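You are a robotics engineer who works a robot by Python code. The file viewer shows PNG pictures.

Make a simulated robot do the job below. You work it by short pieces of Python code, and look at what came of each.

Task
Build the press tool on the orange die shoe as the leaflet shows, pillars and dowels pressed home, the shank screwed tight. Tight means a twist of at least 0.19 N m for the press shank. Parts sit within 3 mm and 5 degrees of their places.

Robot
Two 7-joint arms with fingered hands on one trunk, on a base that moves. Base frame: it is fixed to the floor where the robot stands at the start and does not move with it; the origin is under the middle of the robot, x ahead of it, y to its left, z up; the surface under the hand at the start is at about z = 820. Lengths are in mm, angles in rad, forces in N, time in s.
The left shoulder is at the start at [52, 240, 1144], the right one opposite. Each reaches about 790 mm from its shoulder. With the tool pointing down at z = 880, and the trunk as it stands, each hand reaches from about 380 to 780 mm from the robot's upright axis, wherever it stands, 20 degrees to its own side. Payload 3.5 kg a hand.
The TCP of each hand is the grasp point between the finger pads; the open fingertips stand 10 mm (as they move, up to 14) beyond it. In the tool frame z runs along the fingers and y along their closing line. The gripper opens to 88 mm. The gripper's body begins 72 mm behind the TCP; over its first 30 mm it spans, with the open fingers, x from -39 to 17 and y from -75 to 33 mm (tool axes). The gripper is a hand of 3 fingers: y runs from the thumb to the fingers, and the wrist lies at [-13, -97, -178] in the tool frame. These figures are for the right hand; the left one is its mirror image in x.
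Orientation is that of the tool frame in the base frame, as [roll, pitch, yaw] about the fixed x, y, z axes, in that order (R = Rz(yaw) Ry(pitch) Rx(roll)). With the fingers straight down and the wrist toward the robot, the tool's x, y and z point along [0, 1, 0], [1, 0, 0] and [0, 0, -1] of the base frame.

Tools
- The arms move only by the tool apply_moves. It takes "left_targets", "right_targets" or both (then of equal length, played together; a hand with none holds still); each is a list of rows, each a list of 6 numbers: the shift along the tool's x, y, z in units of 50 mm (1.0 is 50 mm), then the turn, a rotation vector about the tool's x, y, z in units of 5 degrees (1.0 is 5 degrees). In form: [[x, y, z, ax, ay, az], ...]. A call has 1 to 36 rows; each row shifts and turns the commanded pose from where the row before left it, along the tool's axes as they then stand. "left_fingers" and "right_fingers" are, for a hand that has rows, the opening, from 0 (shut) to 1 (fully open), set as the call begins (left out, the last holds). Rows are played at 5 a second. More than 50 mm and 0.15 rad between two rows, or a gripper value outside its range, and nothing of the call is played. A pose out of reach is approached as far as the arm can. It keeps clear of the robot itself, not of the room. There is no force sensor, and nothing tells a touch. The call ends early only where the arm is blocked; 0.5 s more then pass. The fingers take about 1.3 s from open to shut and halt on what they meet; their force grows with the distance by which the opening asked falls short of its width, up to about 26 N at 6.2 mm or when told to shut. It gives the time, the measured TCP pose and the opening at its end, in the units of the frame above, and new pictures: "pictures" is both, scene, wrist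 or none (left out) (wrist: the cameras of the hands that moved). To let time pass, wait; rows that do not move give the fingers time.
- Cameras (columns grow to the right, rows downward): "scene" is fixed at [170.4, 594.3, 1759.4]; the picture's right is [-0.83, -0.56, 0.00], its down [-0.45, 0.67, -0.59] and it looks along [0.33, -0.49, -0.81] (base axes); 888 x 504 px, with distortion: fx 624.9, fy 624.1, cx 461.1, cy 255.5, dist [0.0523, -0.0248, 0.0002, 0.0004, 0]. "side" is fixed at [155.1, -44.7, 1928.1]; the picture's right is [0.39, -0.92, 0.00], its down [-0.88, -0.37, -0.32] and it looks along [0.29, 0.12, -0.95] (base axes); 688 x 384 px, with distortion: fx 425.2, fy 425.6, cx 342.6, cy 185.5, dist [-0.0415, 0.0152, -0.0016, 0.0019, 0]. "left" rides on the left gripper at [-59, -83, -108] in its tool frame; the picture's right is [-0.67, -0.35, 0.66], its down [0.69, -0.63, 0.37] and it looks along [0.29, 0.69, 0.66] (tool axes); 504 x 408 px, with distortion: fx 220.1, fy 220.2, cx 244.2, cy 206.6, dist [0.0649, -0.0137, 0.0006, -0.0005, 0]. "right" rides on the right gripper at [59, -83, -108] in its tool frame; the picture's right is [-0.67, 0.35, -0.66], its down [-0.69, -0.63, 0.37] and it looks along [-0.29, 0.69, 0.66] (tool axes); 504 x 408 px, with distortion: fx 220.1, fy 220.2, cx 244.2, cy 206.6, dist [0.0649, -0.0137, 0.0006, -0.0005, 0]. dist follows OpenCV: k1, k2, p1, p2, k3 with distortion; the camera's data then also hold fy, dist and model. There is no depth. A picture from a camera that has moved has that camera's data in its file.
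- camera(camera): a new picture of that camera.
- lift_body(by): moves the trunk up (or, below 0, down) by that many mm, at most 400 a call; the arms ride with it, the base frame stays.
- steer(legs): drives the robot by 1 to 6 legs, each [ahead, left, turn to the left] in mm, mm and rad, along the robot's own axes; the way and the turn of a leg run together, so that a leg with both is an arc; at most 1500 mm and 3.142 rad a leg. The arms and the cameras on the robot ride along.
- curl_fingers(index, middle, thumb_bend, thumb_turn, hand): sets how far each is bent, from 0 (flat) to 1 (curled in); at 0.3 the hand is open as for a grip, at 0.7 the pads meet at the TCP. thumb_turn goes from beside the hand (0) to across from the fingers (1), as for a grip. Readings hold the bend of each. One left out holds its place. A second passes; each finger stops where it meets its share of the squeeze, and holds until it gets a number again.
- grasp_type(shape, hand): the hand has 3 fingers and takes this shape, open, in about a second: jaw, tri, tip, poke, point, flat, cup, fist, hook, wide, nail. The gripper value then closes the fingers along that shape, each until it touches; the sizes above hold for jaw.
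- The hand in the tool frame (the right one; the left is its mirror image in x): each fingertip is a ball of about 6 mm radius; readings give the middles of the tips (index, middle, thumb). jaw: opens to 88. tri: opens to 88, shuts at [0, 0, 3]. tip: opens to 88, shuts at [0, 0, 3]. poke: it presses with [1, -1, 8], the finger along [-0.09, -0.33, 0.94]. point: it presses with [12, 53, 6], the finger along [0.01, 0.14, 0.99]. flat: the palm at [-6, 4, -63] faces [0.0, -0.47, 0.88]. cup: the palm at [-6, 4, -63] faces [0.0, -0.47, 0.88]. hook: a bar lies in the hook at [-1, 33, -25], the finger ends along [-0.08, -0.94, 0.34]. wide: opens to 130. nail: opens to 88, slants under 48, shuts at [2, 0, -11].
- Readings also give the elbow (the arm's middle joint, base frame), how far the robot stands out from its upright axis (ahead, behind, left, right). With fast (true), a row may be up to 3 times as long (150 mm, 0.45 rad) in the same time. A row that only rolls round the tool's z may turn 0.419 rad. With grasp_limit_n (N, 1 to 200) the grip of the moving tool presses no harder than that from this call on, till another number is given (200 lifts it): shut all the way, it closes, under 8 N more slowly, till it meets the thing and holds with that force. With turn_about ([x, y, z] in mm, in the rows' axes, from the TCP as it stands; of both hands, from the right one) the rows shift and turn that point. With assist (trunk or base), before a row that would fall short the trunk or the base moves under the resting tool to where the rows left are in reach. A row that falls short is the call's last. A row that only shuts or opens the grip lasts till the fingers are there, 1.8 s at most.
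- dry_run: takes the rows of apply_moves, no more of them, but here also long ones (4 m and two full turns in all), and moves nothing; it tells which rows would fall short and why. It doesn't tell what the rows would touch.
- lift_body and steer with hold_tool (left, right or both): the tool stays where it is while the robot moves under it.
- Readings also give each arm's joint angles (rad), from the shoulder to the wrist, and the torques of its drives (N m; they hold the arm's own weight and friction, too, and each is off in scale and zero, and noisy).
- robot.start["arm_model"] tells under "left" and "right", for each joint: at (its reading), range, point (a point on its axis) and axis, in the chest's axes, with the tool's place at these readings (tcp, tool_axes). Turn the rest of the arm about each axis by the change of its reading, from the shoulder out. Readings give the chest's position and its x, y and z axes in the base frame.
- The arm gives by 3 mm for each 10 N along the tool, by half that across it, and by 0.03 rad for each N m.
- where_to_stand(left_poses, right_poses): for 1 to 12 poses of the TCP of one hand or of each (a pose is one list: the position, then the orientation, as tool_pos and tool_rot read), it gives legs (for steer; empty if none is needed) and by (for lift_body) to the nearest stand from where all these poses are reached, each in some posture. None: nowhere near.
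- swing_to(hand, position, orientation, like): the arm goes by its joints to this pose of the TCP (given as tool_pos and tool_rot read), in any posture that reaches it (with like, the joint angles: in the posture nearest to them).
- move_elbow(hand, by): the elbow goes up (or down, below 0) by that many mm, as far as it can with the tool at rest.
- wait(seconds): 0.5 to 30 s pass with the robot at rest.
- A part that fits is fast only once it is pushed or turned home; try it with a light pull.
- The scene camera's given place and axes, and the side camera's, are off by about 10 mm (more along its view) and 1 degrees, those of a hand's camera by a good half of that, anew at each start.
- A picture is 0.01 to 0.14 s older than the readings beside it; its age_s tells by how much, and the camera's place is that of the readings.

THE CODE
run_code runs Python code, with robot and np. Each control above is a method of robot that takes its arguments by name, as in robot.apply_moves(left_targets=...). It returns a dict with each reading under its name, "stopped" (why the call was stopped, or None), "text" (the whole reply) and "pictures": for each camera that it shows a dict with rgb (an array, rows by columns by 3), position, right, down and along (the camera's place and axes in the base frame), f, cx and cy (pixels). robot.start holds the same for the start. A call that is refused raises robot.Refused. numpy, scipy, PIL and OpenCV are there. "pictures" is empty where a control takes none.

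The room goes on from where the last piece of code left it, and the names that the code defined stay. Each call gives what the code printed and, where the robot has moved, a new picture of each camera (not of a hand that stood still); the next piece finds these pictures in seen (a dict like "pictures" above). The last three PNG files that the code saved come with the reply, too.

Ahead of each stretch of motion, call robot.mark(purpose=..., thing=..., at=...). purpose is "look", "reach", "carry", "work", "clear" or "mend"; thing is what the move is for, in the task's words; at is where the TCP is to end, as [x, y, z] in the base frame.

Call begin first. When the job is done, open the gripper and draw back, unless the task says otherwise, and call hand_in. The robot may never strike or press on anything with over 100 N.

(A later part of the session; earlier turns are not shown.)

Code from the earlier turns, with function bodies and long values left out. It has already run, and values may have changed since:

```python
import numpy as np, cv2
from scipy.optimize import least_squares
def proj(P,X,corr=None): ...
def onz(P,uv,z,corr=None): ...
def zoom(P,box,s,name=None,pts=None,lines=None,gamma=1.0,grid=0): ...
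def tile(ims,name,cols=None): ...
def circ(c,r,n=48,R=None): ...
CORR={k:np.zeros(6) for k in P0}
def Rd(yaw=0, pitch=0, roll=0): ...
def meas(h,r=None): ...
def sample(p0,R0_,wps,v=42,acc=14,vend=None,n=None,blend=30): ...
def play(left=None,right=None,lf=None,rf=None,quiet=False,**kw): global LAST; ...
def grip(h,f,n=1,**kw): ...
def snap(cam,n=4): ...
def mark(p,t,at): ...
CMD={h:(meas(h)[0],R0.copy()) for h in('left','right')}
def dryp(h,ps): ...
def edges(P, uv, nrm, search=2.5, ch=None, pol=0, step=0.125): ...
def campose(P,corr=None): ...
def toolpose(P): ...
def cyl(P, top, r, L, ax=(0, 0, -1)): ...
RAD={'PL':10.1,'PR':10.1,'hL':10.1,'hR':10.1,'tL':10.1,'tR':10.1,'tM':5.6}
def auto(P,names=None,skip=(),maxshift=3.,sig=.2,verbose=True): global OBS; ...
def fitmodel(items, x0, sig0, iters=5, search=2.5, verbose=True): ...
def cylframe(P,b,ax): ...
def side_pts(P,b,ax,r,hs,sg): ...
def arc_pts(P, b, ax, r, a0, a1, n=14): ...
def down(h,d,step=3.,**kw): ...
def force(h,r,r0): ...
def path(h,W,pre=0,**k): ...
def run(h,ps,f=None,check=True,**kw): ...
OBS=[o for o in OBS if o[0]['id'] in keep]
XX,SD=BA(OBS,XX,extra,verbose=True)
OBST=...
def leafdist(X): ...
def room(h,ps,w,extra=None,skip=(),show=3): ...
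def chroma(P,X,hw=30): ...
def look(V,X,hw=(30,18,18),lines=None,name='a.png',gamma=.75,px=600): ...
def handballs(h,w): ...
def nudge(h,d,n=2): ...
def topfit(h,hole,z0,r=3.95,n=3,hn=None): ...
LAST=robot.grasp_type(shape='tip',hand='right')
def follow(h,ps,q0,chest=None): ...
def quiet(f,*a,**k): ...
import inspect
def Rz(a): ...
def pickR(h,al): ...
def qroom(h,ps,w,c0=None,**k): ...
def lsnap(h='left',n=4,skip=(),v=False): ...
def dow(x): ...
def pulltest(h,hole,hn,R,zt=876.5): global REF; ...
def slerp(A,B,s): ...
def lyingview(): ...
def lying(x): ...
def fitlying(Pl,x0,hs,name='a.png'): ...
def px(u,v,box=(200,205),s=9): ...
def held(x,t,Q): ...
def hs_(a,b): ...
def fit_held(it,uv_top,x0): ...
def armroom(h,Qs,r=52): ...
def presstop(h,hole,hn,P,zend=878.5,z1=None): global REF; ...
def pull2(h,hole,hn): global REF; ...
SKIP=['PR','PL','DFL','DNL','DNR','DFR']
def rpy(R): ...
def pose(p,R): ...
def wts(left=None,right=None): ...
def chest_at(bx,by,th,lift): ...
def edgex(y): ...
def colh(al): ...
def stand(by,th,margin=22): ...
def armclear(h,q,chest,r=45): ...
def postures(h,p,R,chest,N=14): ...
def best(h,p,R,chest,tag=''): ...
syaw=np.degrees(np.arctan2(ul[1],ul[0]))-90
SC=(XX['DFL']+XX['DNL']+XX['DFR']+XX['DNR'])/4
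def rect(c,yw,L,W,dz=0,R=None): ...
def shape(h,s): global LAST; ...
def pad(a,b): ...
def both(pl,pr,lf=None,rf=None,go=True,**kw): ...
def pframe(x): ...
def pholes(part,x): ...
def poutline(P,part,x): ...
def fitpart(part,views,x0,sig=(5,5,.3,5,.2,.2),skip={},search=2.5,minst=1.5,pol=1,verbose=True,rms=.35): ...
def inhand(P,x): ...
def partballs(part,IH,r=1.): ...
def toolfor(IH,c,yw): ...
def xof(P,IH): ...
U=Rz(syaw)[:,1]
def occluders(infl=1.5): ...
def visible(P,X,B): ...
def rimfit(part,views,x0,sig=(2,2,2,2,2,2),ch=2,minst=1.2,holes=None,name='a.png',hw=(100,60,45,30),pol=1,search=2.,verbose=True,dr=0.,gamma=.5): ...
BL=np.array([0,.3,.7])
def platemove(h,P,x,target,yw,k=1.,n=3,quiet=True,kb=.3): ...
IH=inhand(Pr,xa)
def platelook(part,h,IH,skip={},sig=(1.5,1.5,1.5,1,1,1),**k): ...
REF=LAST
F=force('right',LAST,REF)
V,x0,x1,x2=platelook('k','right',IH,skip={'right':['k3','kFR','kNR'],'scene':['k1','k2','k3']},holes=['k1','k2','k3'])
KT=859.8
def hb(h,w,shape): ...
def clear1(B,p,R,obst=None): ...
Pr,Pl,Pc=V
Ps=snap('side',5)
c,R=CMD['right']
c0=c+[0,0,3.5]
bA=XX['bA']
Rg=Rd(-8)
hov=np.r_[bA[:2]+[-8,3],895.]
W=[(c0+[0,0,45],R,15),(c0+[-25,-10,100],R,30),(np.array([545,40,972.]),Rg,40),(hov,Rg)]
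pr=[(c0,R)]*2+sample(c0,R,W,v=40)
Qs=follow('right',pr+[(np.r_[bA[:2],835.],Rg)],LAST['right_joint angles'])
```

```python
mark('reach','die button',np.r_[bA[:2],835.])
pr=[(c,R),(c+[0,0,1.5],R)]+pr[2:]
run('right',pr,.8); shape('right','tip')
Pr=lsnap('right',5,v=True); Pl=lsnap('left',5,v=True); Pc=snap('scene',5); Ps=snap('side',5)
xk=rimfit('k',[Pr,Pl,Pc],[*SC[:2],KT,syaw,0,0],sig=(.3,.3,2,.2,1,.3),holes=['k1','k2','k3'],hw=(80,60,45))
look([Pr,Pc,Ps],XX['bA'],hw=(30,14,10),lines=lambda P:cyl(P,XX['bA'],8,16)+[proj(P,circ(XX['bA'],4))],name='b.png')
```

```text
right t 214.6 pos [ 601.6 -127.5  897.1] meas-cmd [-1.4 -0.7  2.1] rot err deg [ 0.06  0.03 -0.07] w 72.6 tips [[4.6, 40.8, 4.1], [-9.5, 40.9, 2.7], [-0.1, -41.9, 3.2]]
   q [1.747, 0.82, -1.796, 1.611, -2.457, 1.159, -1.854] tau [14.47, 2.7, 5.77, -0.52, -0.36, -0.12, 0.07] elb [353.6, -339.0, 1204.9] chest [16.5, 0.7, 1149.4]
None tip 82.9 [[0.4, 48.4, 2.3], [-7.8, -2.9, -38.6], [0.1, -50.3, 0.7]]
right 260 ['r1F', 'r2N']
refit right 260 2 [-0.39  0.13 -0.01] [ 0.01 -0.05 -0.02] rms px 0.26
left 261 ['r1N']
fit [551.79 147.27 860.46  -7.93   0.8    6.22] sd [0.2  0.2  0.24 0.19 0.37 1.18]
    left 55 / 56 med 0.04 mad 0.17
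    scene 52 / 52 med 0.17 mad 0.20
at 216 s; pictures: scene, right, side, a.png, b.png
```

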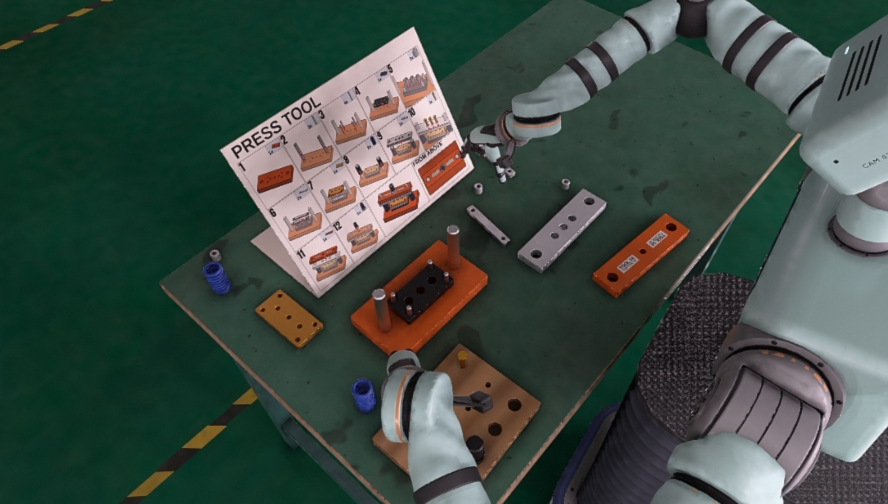

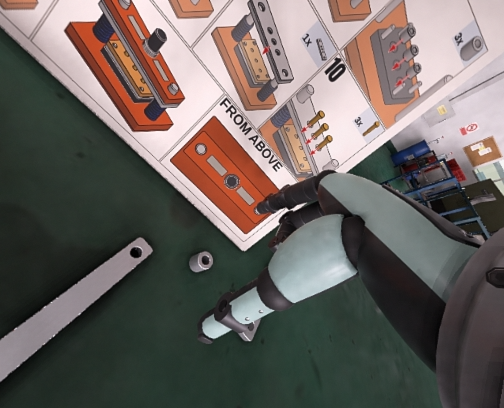

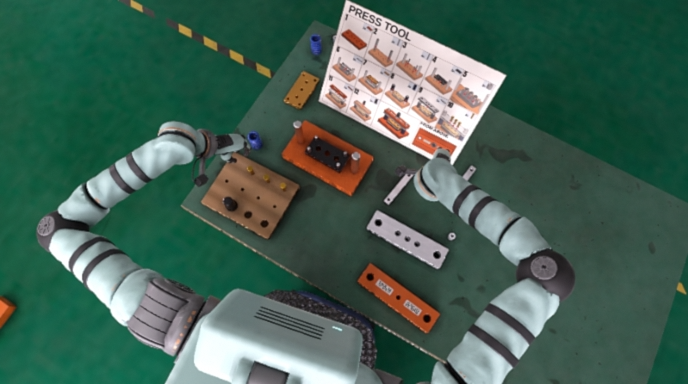

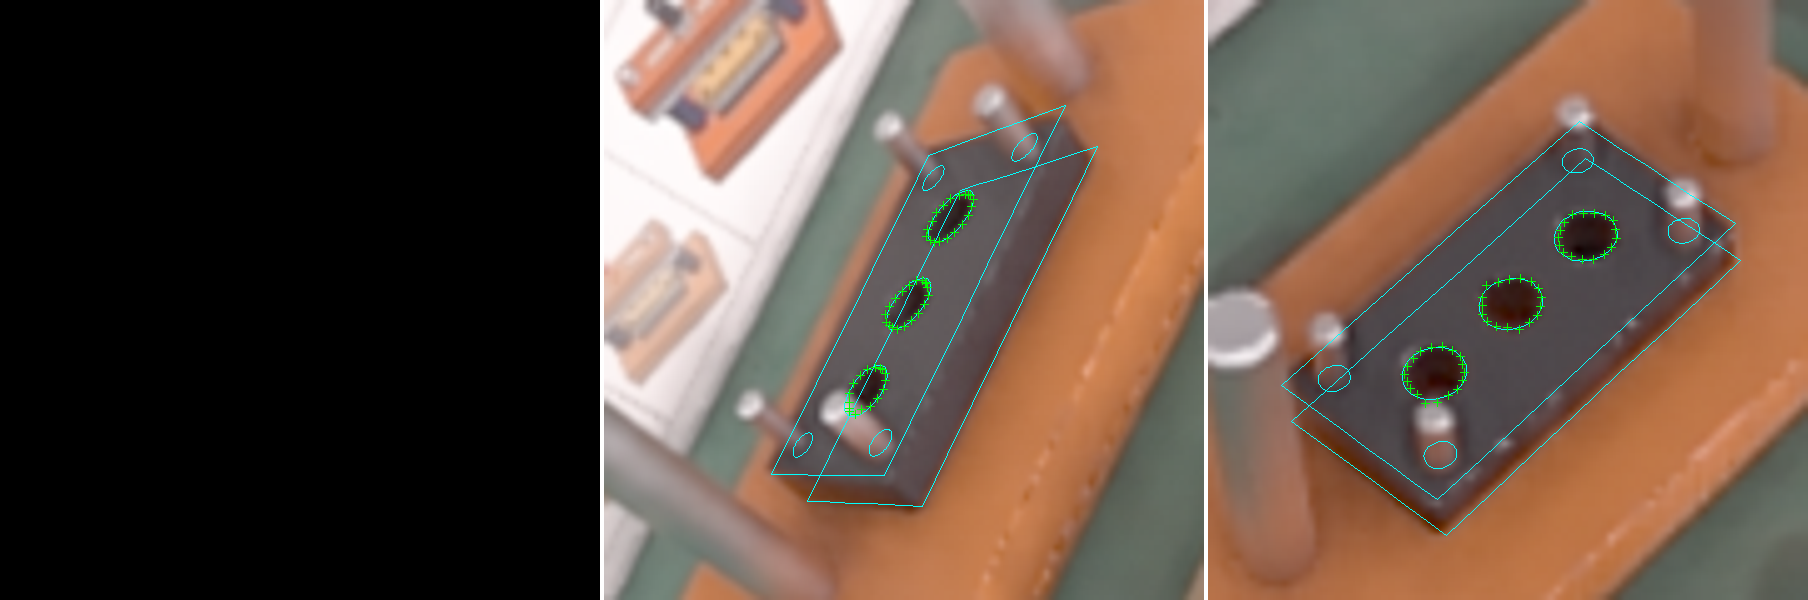

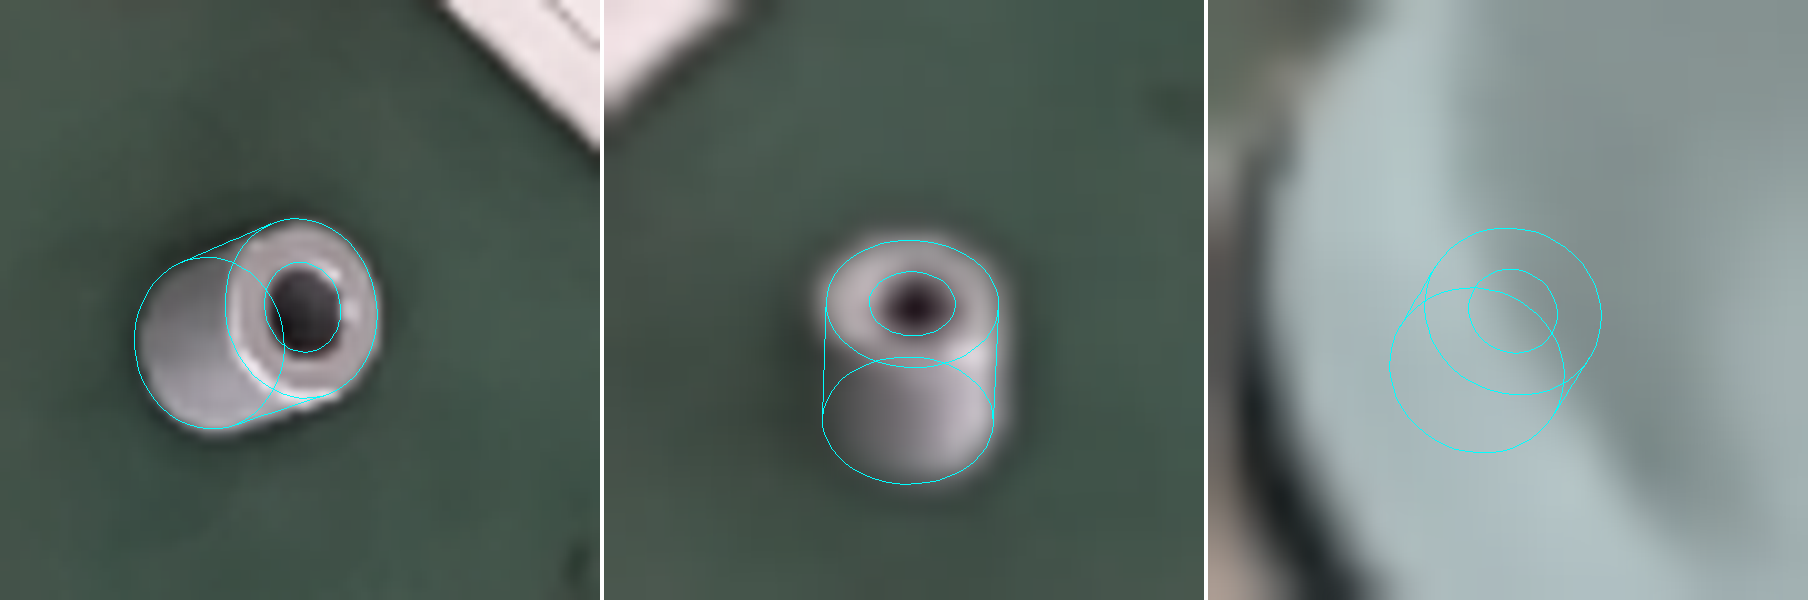

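```python
KT=860.1
for k in('SL','SM','SR'): RAD.pop(k,None)
for k in('kL','kM','kR'): XX[k][2]=KT; RAD[k]=8.1
def btn(x):
    ax=np.array([x[3]/100,x[4]/100,1.]); return np.array(x[:3]),ax/np.linalg.norm(ax)
def fitbutton(views,X,sig=(2,2,.3,.1,.1),name='a.png',verbose=True,hw=(30,14,10),bore=True,sides=True,ax0=(0,0),bottom=False):
    B=occluders(1.); it=[]; x0=np.r_[X,ax0]
    for P in views:
        def add(fn,X3,**o):
            v=visible(P,X3,B)
            if v.sum()>2: it.append((P,lambda P,x,fn=fn,v=v:tuple(a[v] for a in fn(P,x)),dict(search=2.2,sig=.35,**o)))
        c,ax=btn(x0); _,d,e,D=cylframe(P,c,ax)
        def ring(r,a0,a1,n,dz=0): a=np.radians(np.linspace(a0,a1,n))[:,None]; return c+ax*dz+r*(np.cos(a)*d+np.sin(a)*e)
        if bore: add(lambda P,x:arc_pts(P,*btn(x),4.,-180,165,24),ring(4,-180,165,24),pol=1,minst=5)
        add(lambda P,x:arc_pts(P,*btn(x),7.8,100,260,16),ring(7.8,100,260,16),pol=-1,minst=5)
        if sides:
            for sg in(1,-1): add(lambda P,x,sg=sg:side_pts(P,*btn(x),8.,-np.arange(2,15,2.),sg),c+8*sg*e-np.arange(2,15,2.)[:,None]*ax,pol=-1,minst=4)
        if bottom: add(lambda P,x:arc_pts(P,btn(x)[0]-btn(x)[1]*15.3,btn(x)[1],8.,-70,70,14),ring(8,-70,70,14,-15.3),pol=-1,minst=4)
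    x,E=fitmodel(it,x0,sig,verbose=False); c,ax=btn(x)
    if verbose: print('button',x.round(2),[(p['name'],len(e)) for p,e in E])
    if name:
        ims=[]
        for P,w in zip(views,hw):
            u=proj(P,c-ax*6).round(); e=[e for p,e in E if p is P and len(e)]
            ims.append(zoom(P,(u[0]-w,u[1]-w,u[0]+w,u[1]+w),300/w,lines=cyl(P,c,8,16,-ax),pts=np.concatenate(e) if e else None,gamma=.7))
        tile(ims,name)
    return x
x=fitbutton([Pr,Pc],XX['bA'],sig=(2,2,.6,.1,.1),bottom=True); XX['bA']=x[:3]
X0=onz(Ps,proj(Ps,XX['bC']).round()-10+np.array([975-604,365])/30-.5,836.3); print(X0)
x=fitbutton([Pc,Ps],X0,name='b.png',hw=(14,10)); XX['bC']=x[:3]
```

```text
button [ 610.75 -130.27  836.43   -0.01    0.  ] [('right', 24), ('right', 16), ('right', 7), ('right', 7), ('right', 14), ('scene', 24), ('scene', 16), ('scene', 7), ('scene', 7), ('scene', 14)]
[ 471.80998539 -237.49601735  836.3       ]
button [ 472.09 -237.3   836.03    0.     -0.  ] [('scene', 24), ('scene', 16), ('scene', 7), ('scene', 7), ('side', 24), ('side', 16), ('side', 7), ('side', 7)]
at 216 s; pictures: a.png, b.png
```

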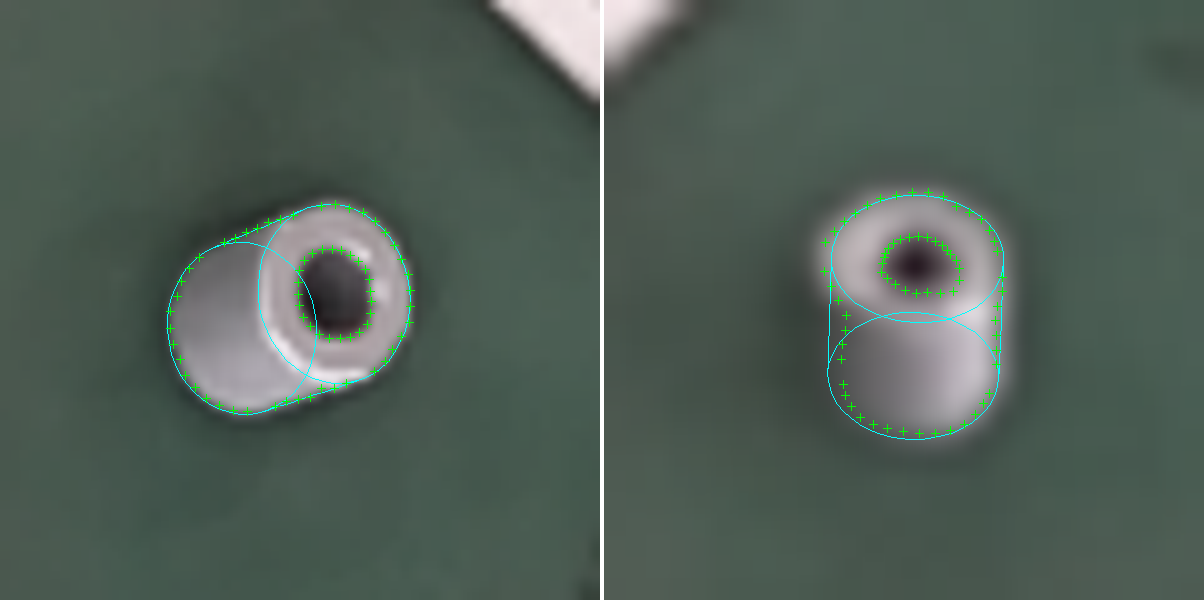

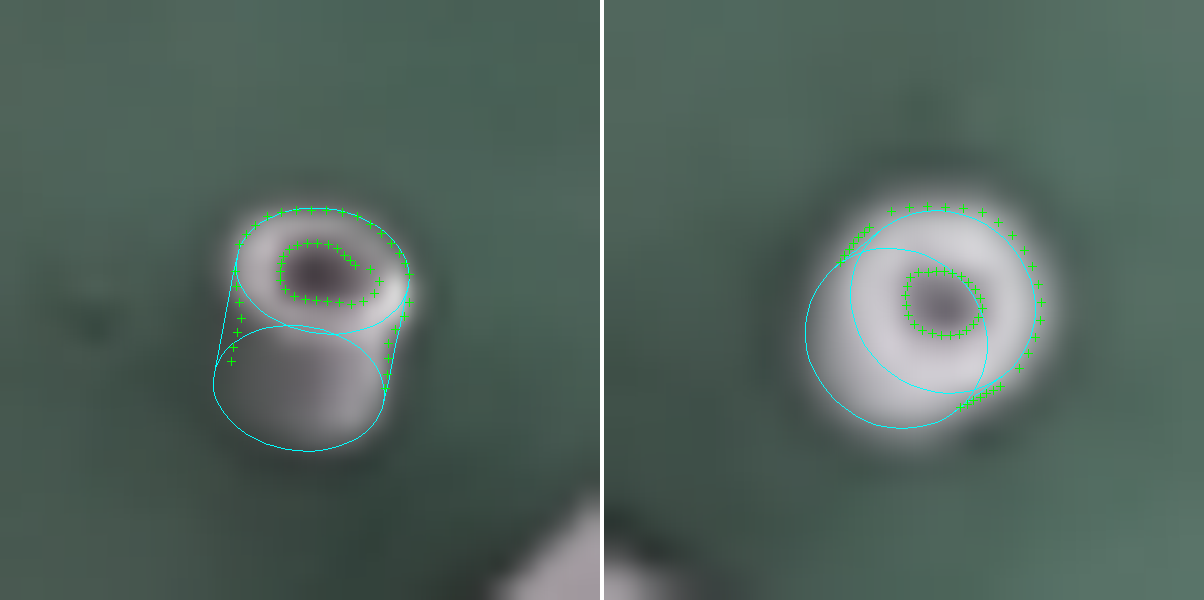

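```python
c,R=CMD['right']; t,Q=toolpose(Pr); err=t-c; print(err)
g=np.r_[XX['bA'][:2],835.3]-Rg@[.4,-.3,0]-.8*err
pr=path('right',[(g+[0,0,22],Rg,10),(g,Rg)],v=16,vend=3); print(len(pr)); room('right',pr,60)
mark('reach','die button',g); REF=LAST
run('right',pr,.34); print(force('right',LAST,REF))
Pr=lsnap('right',5,v=True); t,Q=toolpose(Pr)
x=fitbutton([Pr],XX['bA'],sig=(2,2,.3,.1,.1),bottom=True,hw=(45,)); print('in tool',(Q.T@(x[:3]-t)).round(2))
```

```text
[-1.35143958 -0.21441567  2.27290431]
7
room [('leaflet', 12.4), ('pilR', 91.7), ('DFR', 150.8)]
right t 217.3 pos [ 609.2 -132.2  835.8] meas-cmd [-2.9 -1.7  2.3] rot err deg [ 0.06  0.03 -0.07] w 31.4 tips [[0.1, 21.1, 2.1], [-7.9, -2.9, -39.9], [0.6, -21.3, 1.4]]
   q [1.625, 0.744, -1.813, 1.494, -2.538, 1.075, -1.791] tau [14.84, 3.94, 5.51, 0.04, -0.37, -0.14, 0.06] elb [363.2, -331.1, 1162.5] chest [16.5, 0.8, 1149.4]
[ 0.8  0.4 -0.9]
right 264 ['r1F', 'r2N']
refit right 264 2 [-0.16  0.06 -0.21] [ 0.01 -0.01 -0.04] rms px 0.11
button [ 610.54 -130.13  836.37   -0.02    0.01] [('right', 24), ('right', 16), ('right', 7), ('right', 7), ('right', 14)]
in tool [ 1.39  0.99 -1.09]
at 217 s; pictures: scene, right, side, a.png
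```

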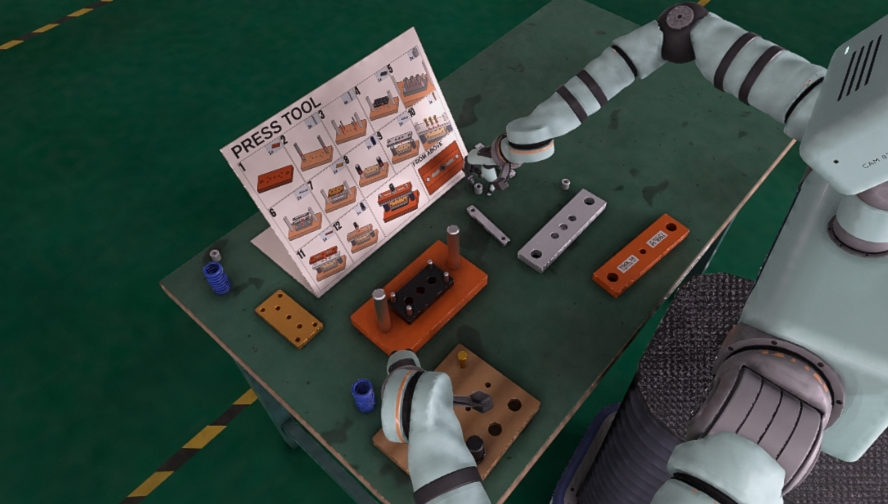

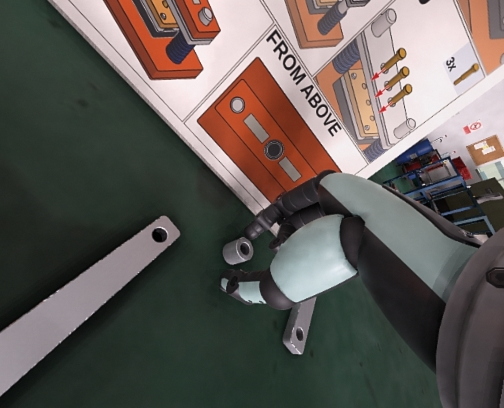

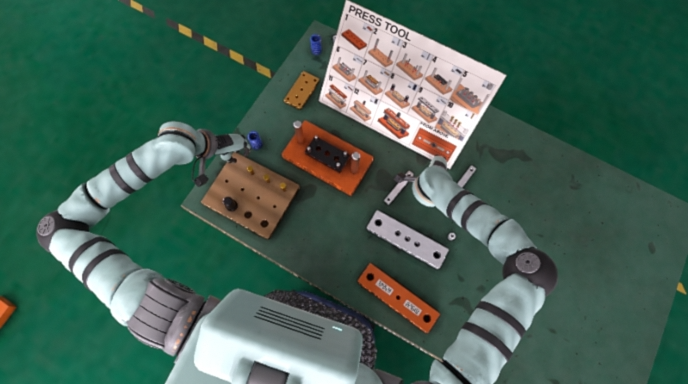

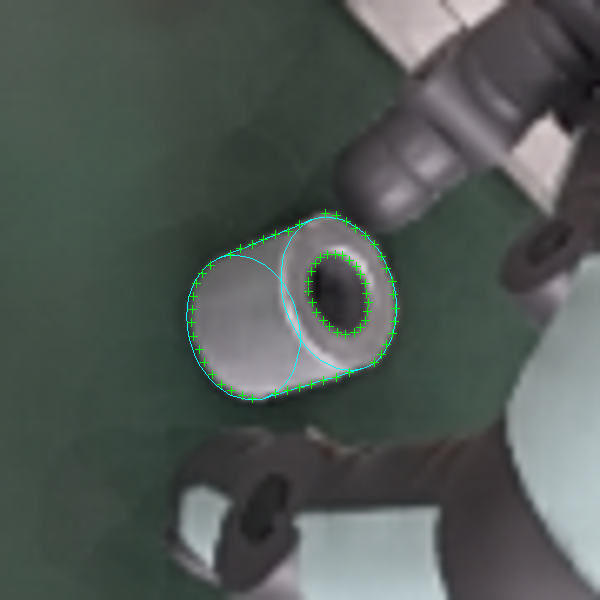

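```python
nudge('right',Q@[1.15,1.0,.7])
Pr=lsnap('right',4); t,Q=toolpose(Pr); x=fitbutton([Pr],XX['bA'],sig=(2,2,.3,.1,.1),bottom=True,hw=(45,),name=None); tt=Q.T@(x[:3]-t); print('in tool',tt.round(2))
if abs(tt[0]-.2)<1.0 and tt[2]<-.7:
    grip('right',0,7,grasp_limit_n=5)
    Pr=lsnap('right',4); t,Q=toolpose(Pr); x=fitbutton([Pr],XX['bA'],sig=(2,2,.3,3,3),bottom=True,hw=(45,)); print('in tool',(Q.T@(x[:3]-t)).round(2))
```

```text
button [ 610.53 -130.07  836.44   -0.01    0.01] [('right', 24), ('right', 16), ('right', 7), ('right', 7), ('right', 11)]
in tool [-0.24 -0.94 -1.93]
right t 220.4 pos [ 611.1 -131.1  834.6] meas-cmd [-2.1 -1.6  1.8] rot err deg [ 0.06  0.03 -0.07] w 13.5 tips [[0.6, 11.3, 3.1], [-6.9, -2.6, -47.3], [0.3, -12.4, 1.6]]
   q [1.625, 0.735, -1.812, 1.482, -2.532, 1.072, -1.796] tau [15.09, 3.43, 5.6, -0.19, -0.35, -0.13, 0.06] elb [359.2, -327.9, 1163.2] chest [16.5, 0.8, 1149.4]
button [ 610.4  -130.99  836.48   -0.75    0.61] [('right', 20), ('right', 11), ('right', 7), ('right', 9)]
in tool [-1.15 -0.83 -1.91]
at 220 s; pictures: scene, right, side, a.png
```

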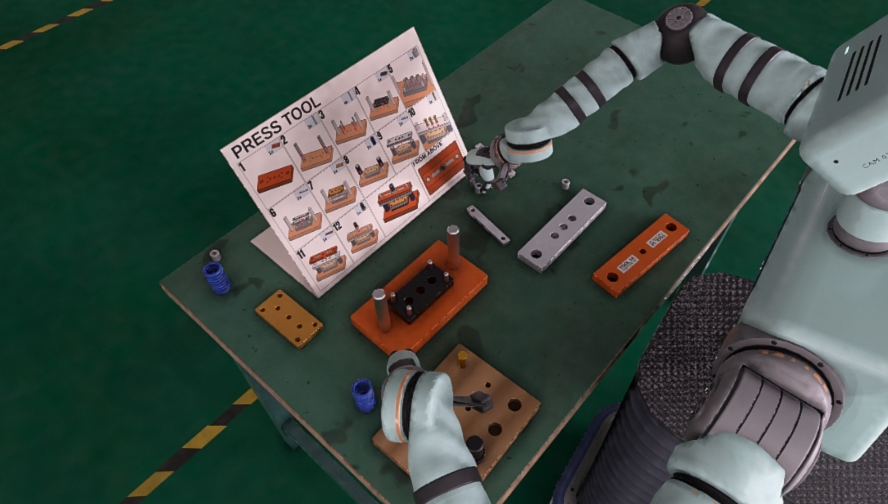

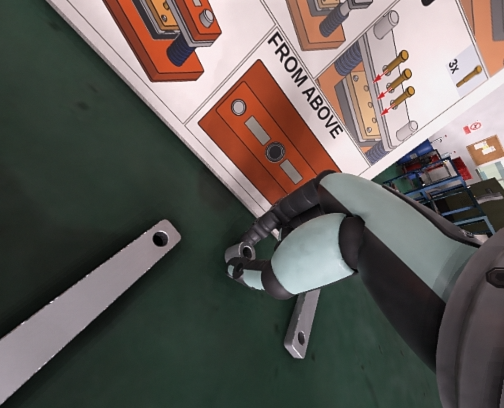

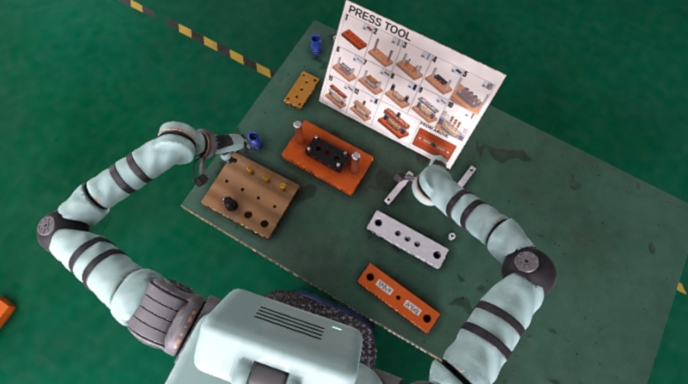

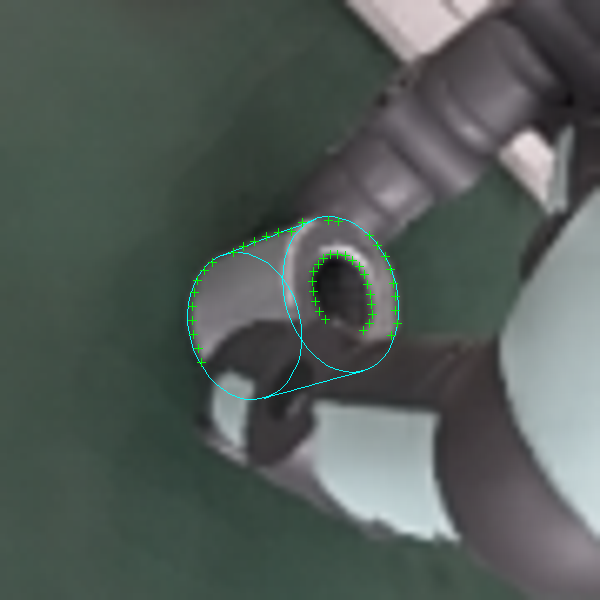

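```python
def btnhand(P,x): t,Q=toolpose(P); c,ax=btn(x); return Q.T@(c-t),Q.T@ax
def btnworld(P,BH): t,Q=toolpose(P); a=Q@BH[1]; return t+Q@BH[0],a[:2]/a[2]*100
BH=btnhand(Pr,x); c,R=CMD['right']; hole=XX['kR']
tg=hole+[0,0,16+5]-Rg@BH[0]+[2,1.5,-2]
mark('carry','die button',tg)
play(right=[(c+[0,0,z],R) for z in (2,6,13)],quiet=True)
Pr=lsnap('right',3); X0,a0=btnworld(Pr,BH); x=fitbutton([Pr],X0,sig=(1,1,.3,3,3),bottom=True,hw=(45,),ax0=a0); B2=btnhand(Pr,x); print(B2[0].round(2),LAST['right_fingertips'])
if np.linalg.norm(B2[0]-BH[0])<1.5:
    c,R=CMD['right']
    W=[(c+[-12,15,60],R,30),(np.array([560,30,982.]),Rg,40),(np.r_[tg[:2]+[0,-3],972],Rg,25),(tg+[0,0,25],Rg,10),(tg,Rg)]
    pr=path('right',W,v=38,vend=3); print(len(pr)); room('right',pr,14,extra=np.array([[0,0,6,11.]]),show=5)
    run('right',pr); REF=LAST
    Pr=lsnap('right',5,v=True,skip=['kR']); Pl=lsnap('left',5,v=True,skip=['kR']); Pc=snap('scene',5)
    X0,a0=btnworld(Pr,B2); x=fitbutton([Pr,Pl,Pc],X0,sig=(1,1,.5,3,3),bottom=True,hw=(45,25,16),ax0=a0); BH=btnhand(Pr,x); print(BH, 'bottom-hole',(btn(x)[0]-16*btn(x)[1]-hole).round(2))
```

```text
button [ 609.67 -131.87  850.48   -0.45    1.03] [('right', 18), ('right', 10), ('right', 7), ('right', 9)]
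[-1.1  -0.81 -1.9 ] [[0.6, 11.3, 3.1], [-6.9, -2.6, -47.3], [0.3, -12.4, 1.6]]
19
room [('DNR', 8.2), ('DFR', 10.2), ('pilR', 13.1), ('leaflet', 35.5), ('DFL', 56.9)]
right t 225.5 pos [549.  121.  878.7] meas-cmd [-1.8 -1.   1.5] rot err deg [ 0.06  0.03 -0.07] w 14.8 tips [[0.6, 11.3, 3.1], [-6.9, -1.6, -47.9], [0.3, -11.8, 2.2]]
   q [1.834, 0.105, -1.752, 1.136, -2.396, 1.389, -1.778] tau [14.46, 4.26, 4.87, -0.66, -0.44, -0.16, 0.1] elb [354.9, -130.1, 1168.0] chest [15.5, 2.2, 1149.5]
right 268 ['r1N']
left 269 ['r1N', 'kM']
refit left 269 2 [ 0.36 -0.21 -0.05] [0.03 0.05 0.01] rms px 0.08
button [551.08 118.95 878.02  -0.55   0.05] [('right', 20), ('right', 11), ('right', 7), ('right', 8), ('left', 14), ('left', 9), ('left', 7), ('left', 10), ('scene', 24), ('scene', 11), ('scene', 7), ('scene', 5)]
(array([-2.26860687,  1.08560386,  0.58530061]), array([ 0.00166972, -0.00541914, -0.99998392])) bottom-hole [ 3.31 -0.54  1.92]
at 226 s; pictures: scene, right, side, a.png
```

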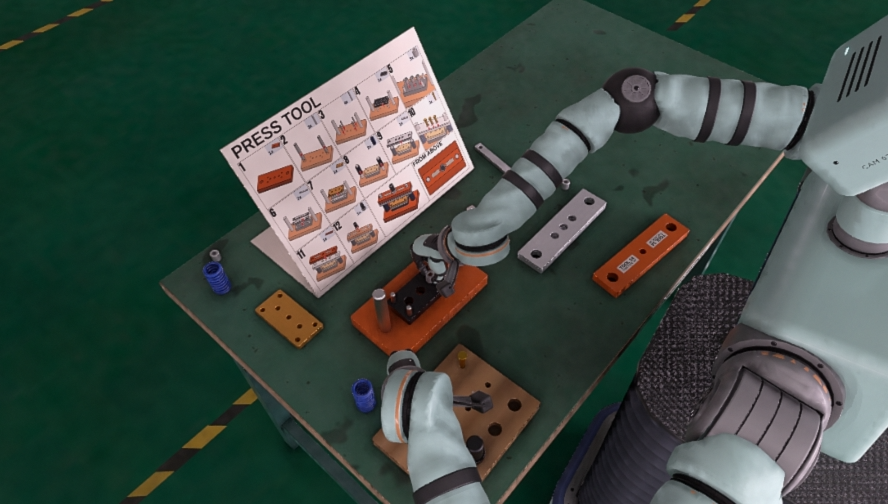

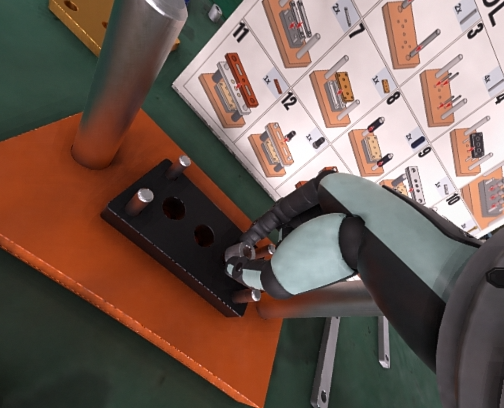

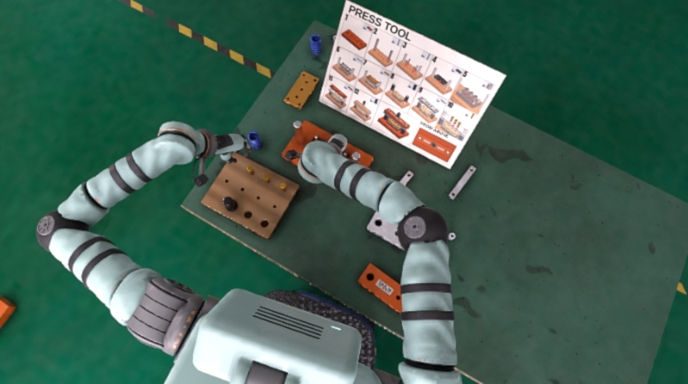

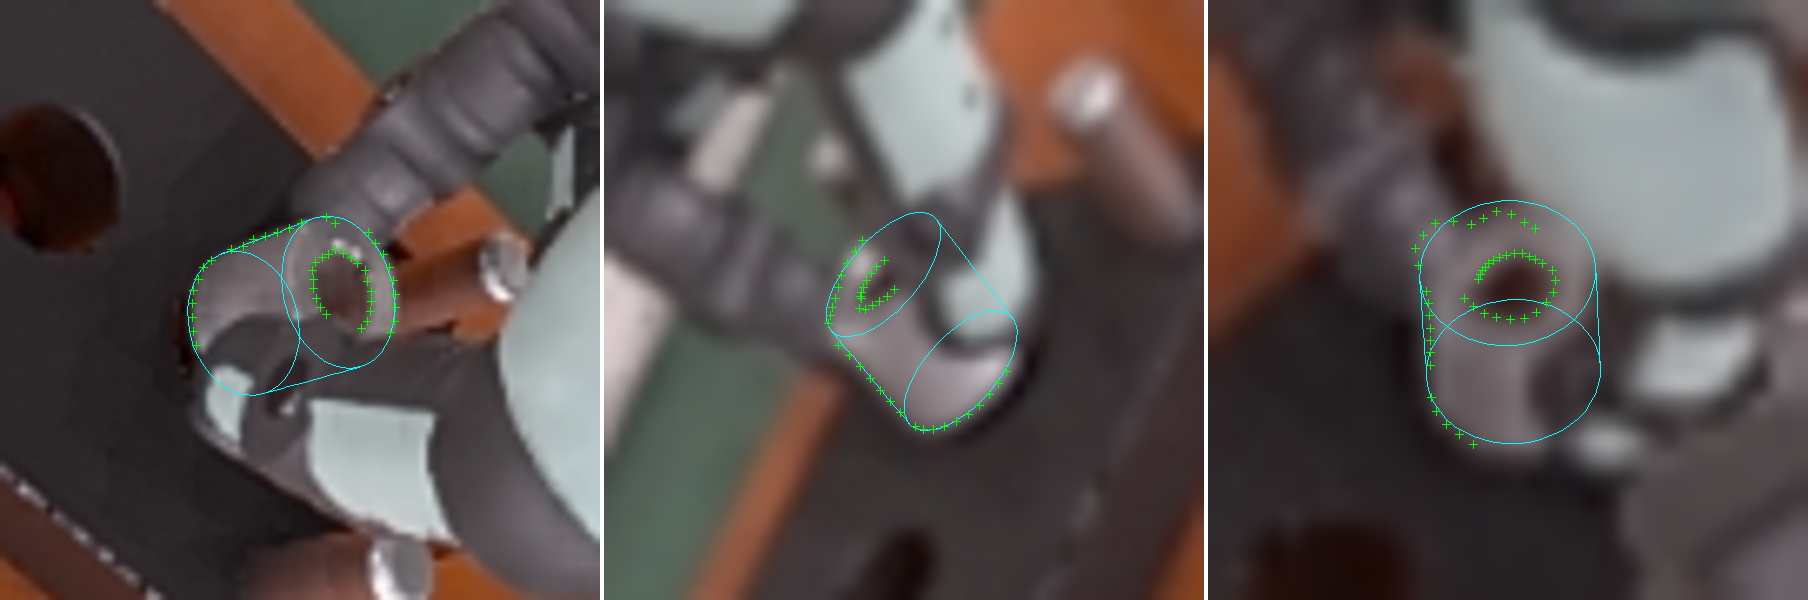

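```python
import types
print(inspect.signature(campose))
TOPS={k:(np.r_[XX[k][:2],880.25],3.9) for k in('DFL','DNL','DFR','DNR')}
TOPS.update({k:(np.r_[XX[k][:2],948.0],9.85) for k in('PL','PR')})
RIMS={k:(XX[k],8.15) for k in('kL','kM','kR')}
def refit2(P,skip=(),prior=(.6,.0015),verbose=True,name=None,extraB=None,far=True):
    # camera pose from hole centres, hole rims, dowel and pillar tops
    P['d']=np.zeros(6); B=occluders(1.); B=B[:-30] if False else B
    if extraB is not None: B=np.r_[B,extraB]
    auto(P,skip=SKIP+list(skip)+list(RIMS),verbose=False); ob=[o for o in OBS if o[0] is P and o[1] not in RIMS and o[1] in RAD]; o0=campose(P)[0]; feats=[]
    for k,(X,r) in RIMS.items():
        if k in skip: continue
        an=np.arange(32)*np.pi/16; E=np.c_[np.cos(an),np.sin(an),0*an]; X3=X+r*E; Bd=np.concatenate([np.c_[XX[d][:2]+np.zeros((7,1)),np.linspace(860,879,7),np.full(7,5.)] for d in('DFL','DNL','DFR','DNR')])
        v=visible(P,X3,np.r_[B,Bd])
        if v.mean()>.99: feats.append((k,X3,E,np.cross([0,0,1.],E),dict(ch=BL if k[0]=='k' else None,pol=1,minst=1.2,sig=.5)))
    for k,(X,r) in TOPS.items():
        if k in skip: continue
        ax,d,e,D=cylframe(P,X,(0,0,1)); an=np.radians(np.linspace(-180,165,24) if r<5 else np.linspace(-180,170,36))[:,None]; E=np.cos(an)*d+np.sin(an)*e; X3=X+r*E
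        v=visible(P,X3,B[np.linalg.norm(B[:,:2]-X[:2],axis=1)>.5])
        if v.mean()>.99 and np.linalg.norm(X-o0)<400: feats.append((k,X3,E,np.cross([0,0,1.],E),dict(ch=BL,pol=-1,minst=8,sig=.9)))
    S=np.array([1,1,1,100,100,100.]); dd=np.zeros(6)
    for it in range(4):
        P['d']=dd/S; D=[]
        for k,X3,E,T,o in feats:
            uv=proj(P,X3); Tt=proj(P,X3+.1*T)-uv; N=np.stack([Tt[:,1],-Tt[:,0]],-1); N/=np.linalg.norm(N,axis=1,keepdims=True); N*=np.sign(((proj(P,X3+E*.1)-uv)*N).sum(1))[:,None]
            off,st=edges(P,uv,N,2.5 if it<2 else 1.5,o['ch'],o['pol']); m=st>o['minst']
            if m.mean()>.5: D.append((k,X3[m],(uv+off[:,None]*N)[m],N[m],o['sig']))
        def f(z):
            cr=CORR[P['name']]+z/S; r=[z[:3]/prior[0],z[3:]/100/prior[1]]
            for o in ob: r.append((proj(P,XX[o[1]],cr)-o[2])/o[3])
            for k,X3,E,N,sg in D: e=((proj(P,X3,cr)-E)*N).sum(1); r.append((e-.8*np.median(e))/sg)
            return np.concatenate(r)
        dd=least_squares(f,dd,loss='soft_l1').x
    P['d']=dd/S
    if verbose: print('refit2',P['name'],dd[:3].round(2),np.degrees(dd[3:]/100).round(2),[o[1] for o in ob],[(k,round(float(np.std(((proj(P,X3)-E)*N).sum(1))),2)) for k,X3,E,N,sg in D])
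    if name: zoom(P,(0,0,504,408),3,name=name,pts=np.concatenate([d[2] for d in D]),lines=[proj(P,f_[1]) for f_ in feats],gamma=.6)
    return P
def hsnap(h,n=5,**k): return refit2(snap(h,n),**k)
refit2(Pr,skip=['kR'],name='b.png'); refit2(Pl,skip=['kR'])
X0,a0=btnworld(Pr,B2); print('rigid bottom-hole',(X0-[0,0,16]-hole).round(2),a0)
x=fitbutton([Pr],X0,sig=(1,1,.2,3,3),bottom=True,hw=(45,25,16),ax0=a0,name=None); print('bottom-hole',(btn(x)[0]-16*btn(x)[1]-hole).round(2))
look([Pr,Pl,Pc],hole+[0,0,10],hw=(45,25,16),lines=lambda P:cyl(P,btn(x)[0],8,16,-btn(x)[1])+[proj(P,circ(hole,8.15))],gamma=.5)
```

```text
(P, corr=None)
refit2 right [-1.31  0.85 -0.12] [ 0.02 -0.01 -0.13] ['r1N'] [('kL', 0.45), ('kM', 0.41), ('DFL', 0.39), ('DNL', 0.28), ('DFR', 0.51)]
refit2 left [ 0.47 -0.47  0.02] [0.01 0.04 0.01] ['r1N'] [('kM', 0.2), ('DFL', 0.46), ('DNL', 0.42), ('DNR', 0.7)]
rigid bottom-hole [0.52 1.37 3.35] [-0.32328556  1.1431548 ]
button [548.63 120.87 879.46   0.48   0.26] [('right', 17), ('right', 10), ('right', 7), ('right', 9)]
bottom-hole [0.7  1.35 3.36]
at 226 s; pictures: b.png, a.png
```

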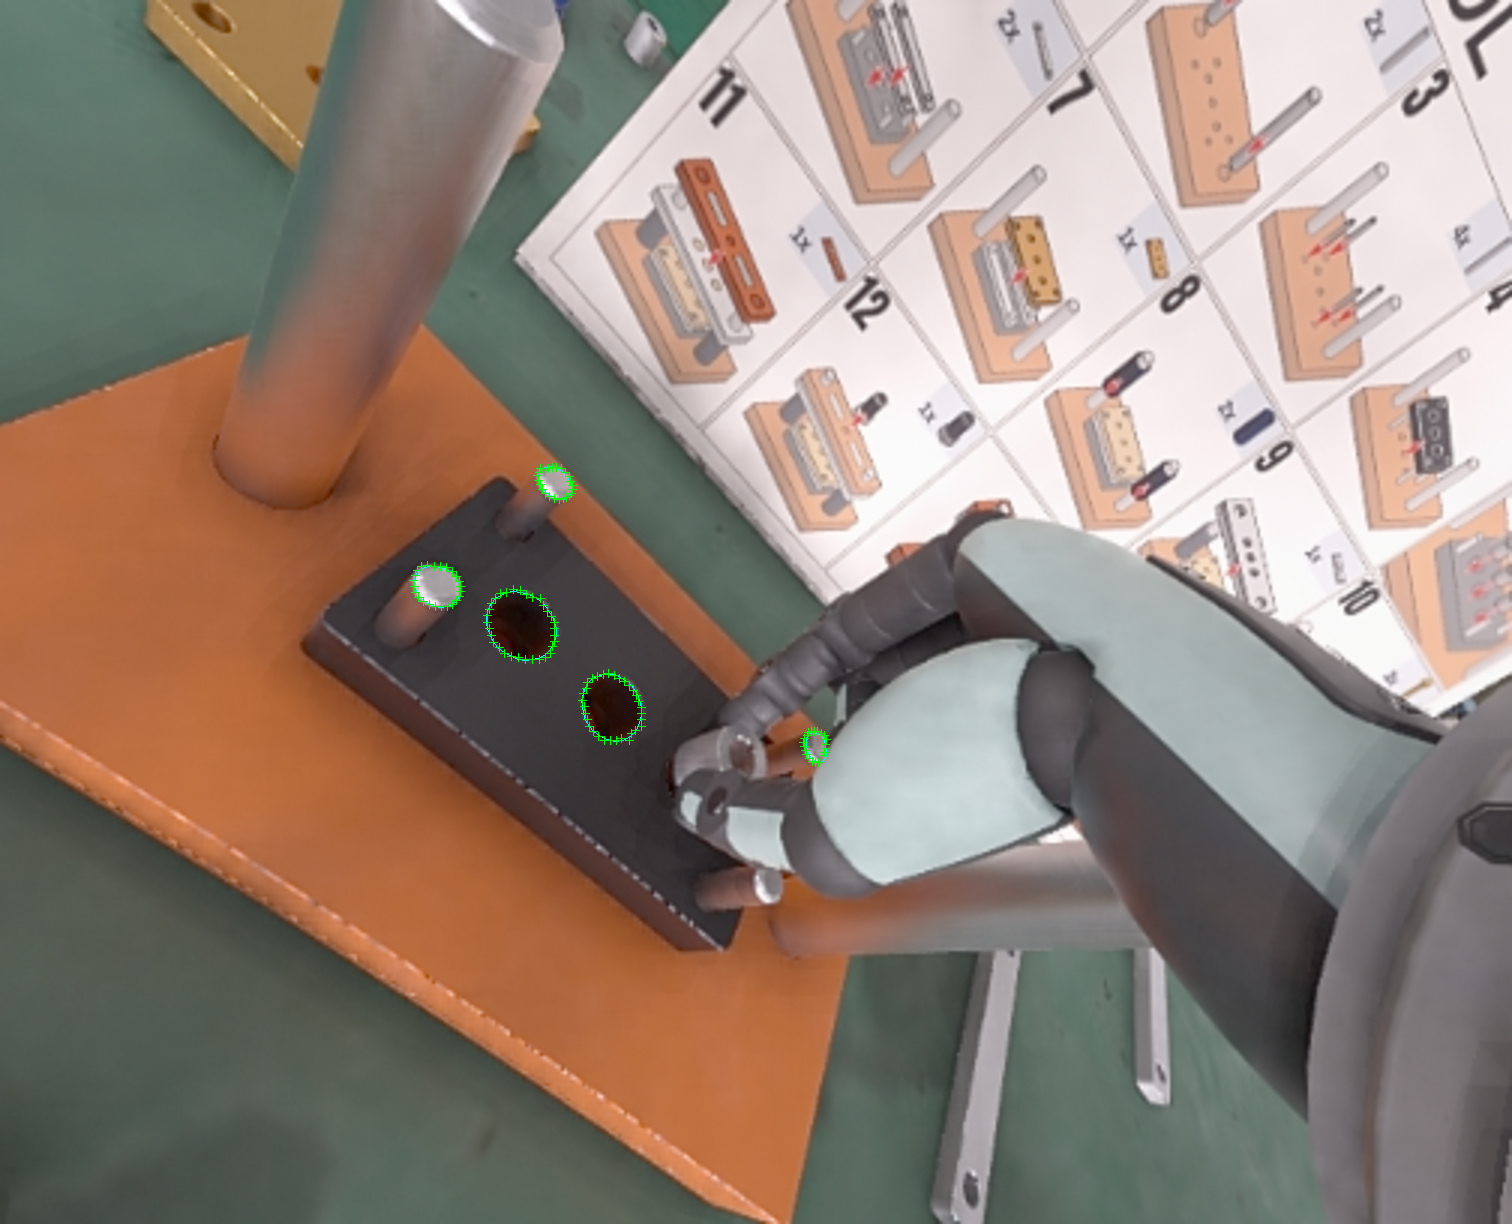

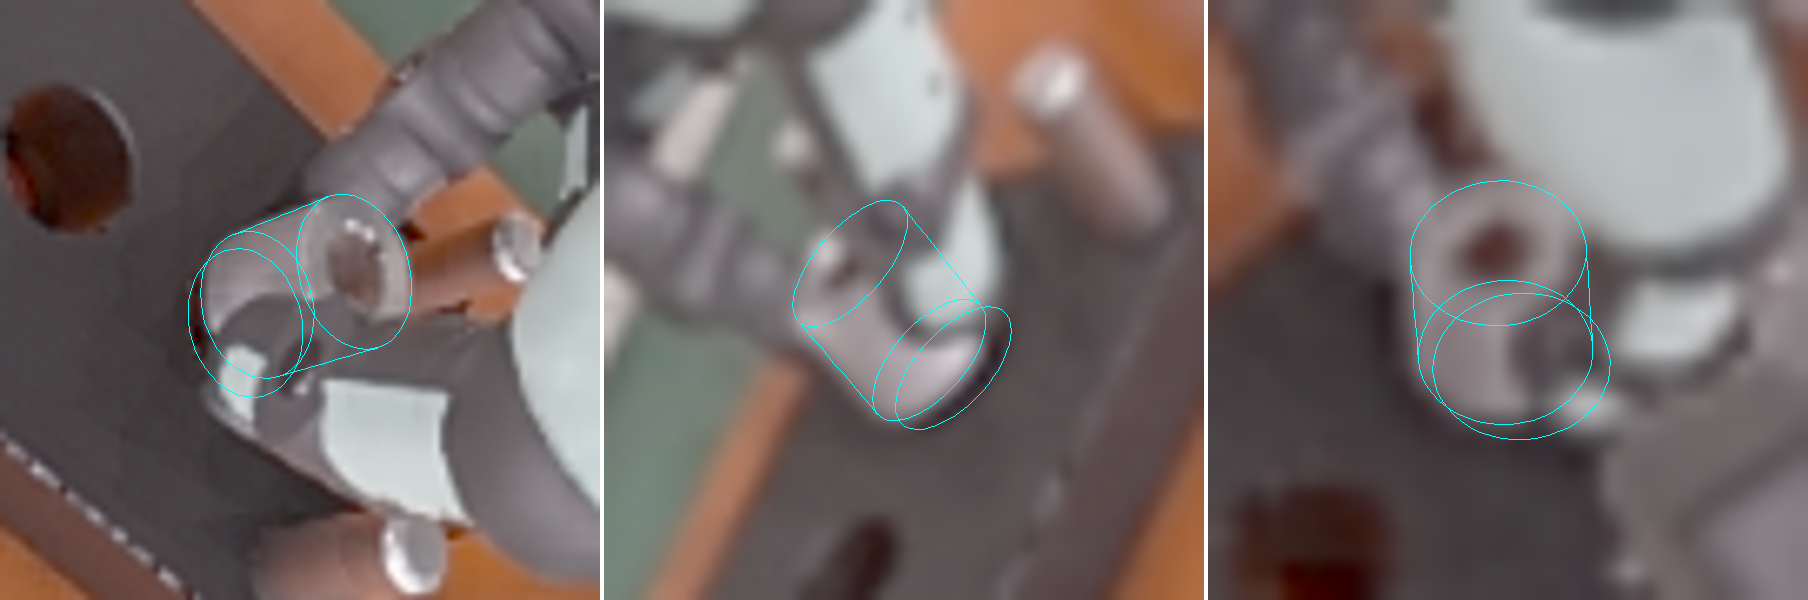

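```python
def seekbtn(h,hn,BH,tol=.6,maxit=5,depth=2.4):
    global REF
    hole=XX[hn]
    for it in range(maxit):
        P=hsnap(h,4,skip=[hn],verbose=False); X0,a0=btnworld(P,BH); F=force(h,LAST,REF)
        x=fitbutton([P],X0,sig=(1,1,.25,3,3),bottom=False,ax0=a0,name=None,verbose=False); c,ax=btn(x); off=c-16*ax-hole; rig=X0-[0,0,16]-hole
        print(it,'F',F,'bottom',off.round(2),'rigid',rig.round(2),'lean',x[3:].round(1))
        if off[2]<-1.0 and F[2]<1.6: return True,P,x
        if F[2]>=1.6 or np.linalg.norm(c-X0)>1.5: return False,P,x
        off=(off+rig)/2
        if np.hypot(*off[:2])<tol: d=[-.5*off[0],-.5*off[1],-(off[2]+depth)]
        else: d=[-.85*off[0],-.85*off[1],-max(off[2]-1.0,0)*.85]
        print('   move',np.round(d,2)); nudge(h,d,n=3 if d[2]<-2 else 2)
    return None,P,x
BH=B2; mark('carry','die button',CMD['right'][0]-[.6,1.3,7])
ok,Pr,x=seekbtn('right','kR',BH); print(ok)
Pl=hsnap('left',skip=['kR']); Pc=snap('scene',5)
look([Pr,Pl,Pc],hole+[0,0,8],hw=(45,25,16),lines=lambda P:cyl(P,btn(x)[0],8,16,-btn(x)[1])+[proj(P,circ(hole,8.15))],gamma=.5)
```

```text
0 F [0. 0. 0.] bottom [0.75 1.28 3.36] rigid [0.52 1.37 3.37] lean [0.3 0.6]
   move [-0.54 -1.13 -2.01]
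1 F [ 0.4  0.5 -0.7] bottom [-0.25 -0.82  2.44] rigid [-0.48 -0.69  2.45] lean [0.2 1.1]
   move [ 0.31  0.64 -1.23]
2 F [-0.3 -0.2  0.9] bottom [ 0.43 -0.    1.4 ] rigid [0.24 0.14 1.4 ] lean [1.8 1.7]
   move [-0.17 -0.03 -3.8 ]
3 F [-0.1  0.3  3.2] bottom [ 2.18 -1.16 -1.28] rigid [ 0.14  0.94 -1.45] lean [-7.8  3.8]
False
refit2 left [ 0.4   0.01 -0.19] [0.02 0.07 0.01] ['r1N'] [('kM', 0.17), ('DFL', 0.59), ('DNL', 0.23)]
at 227 s; pictures: scene, right, side, a.png
```

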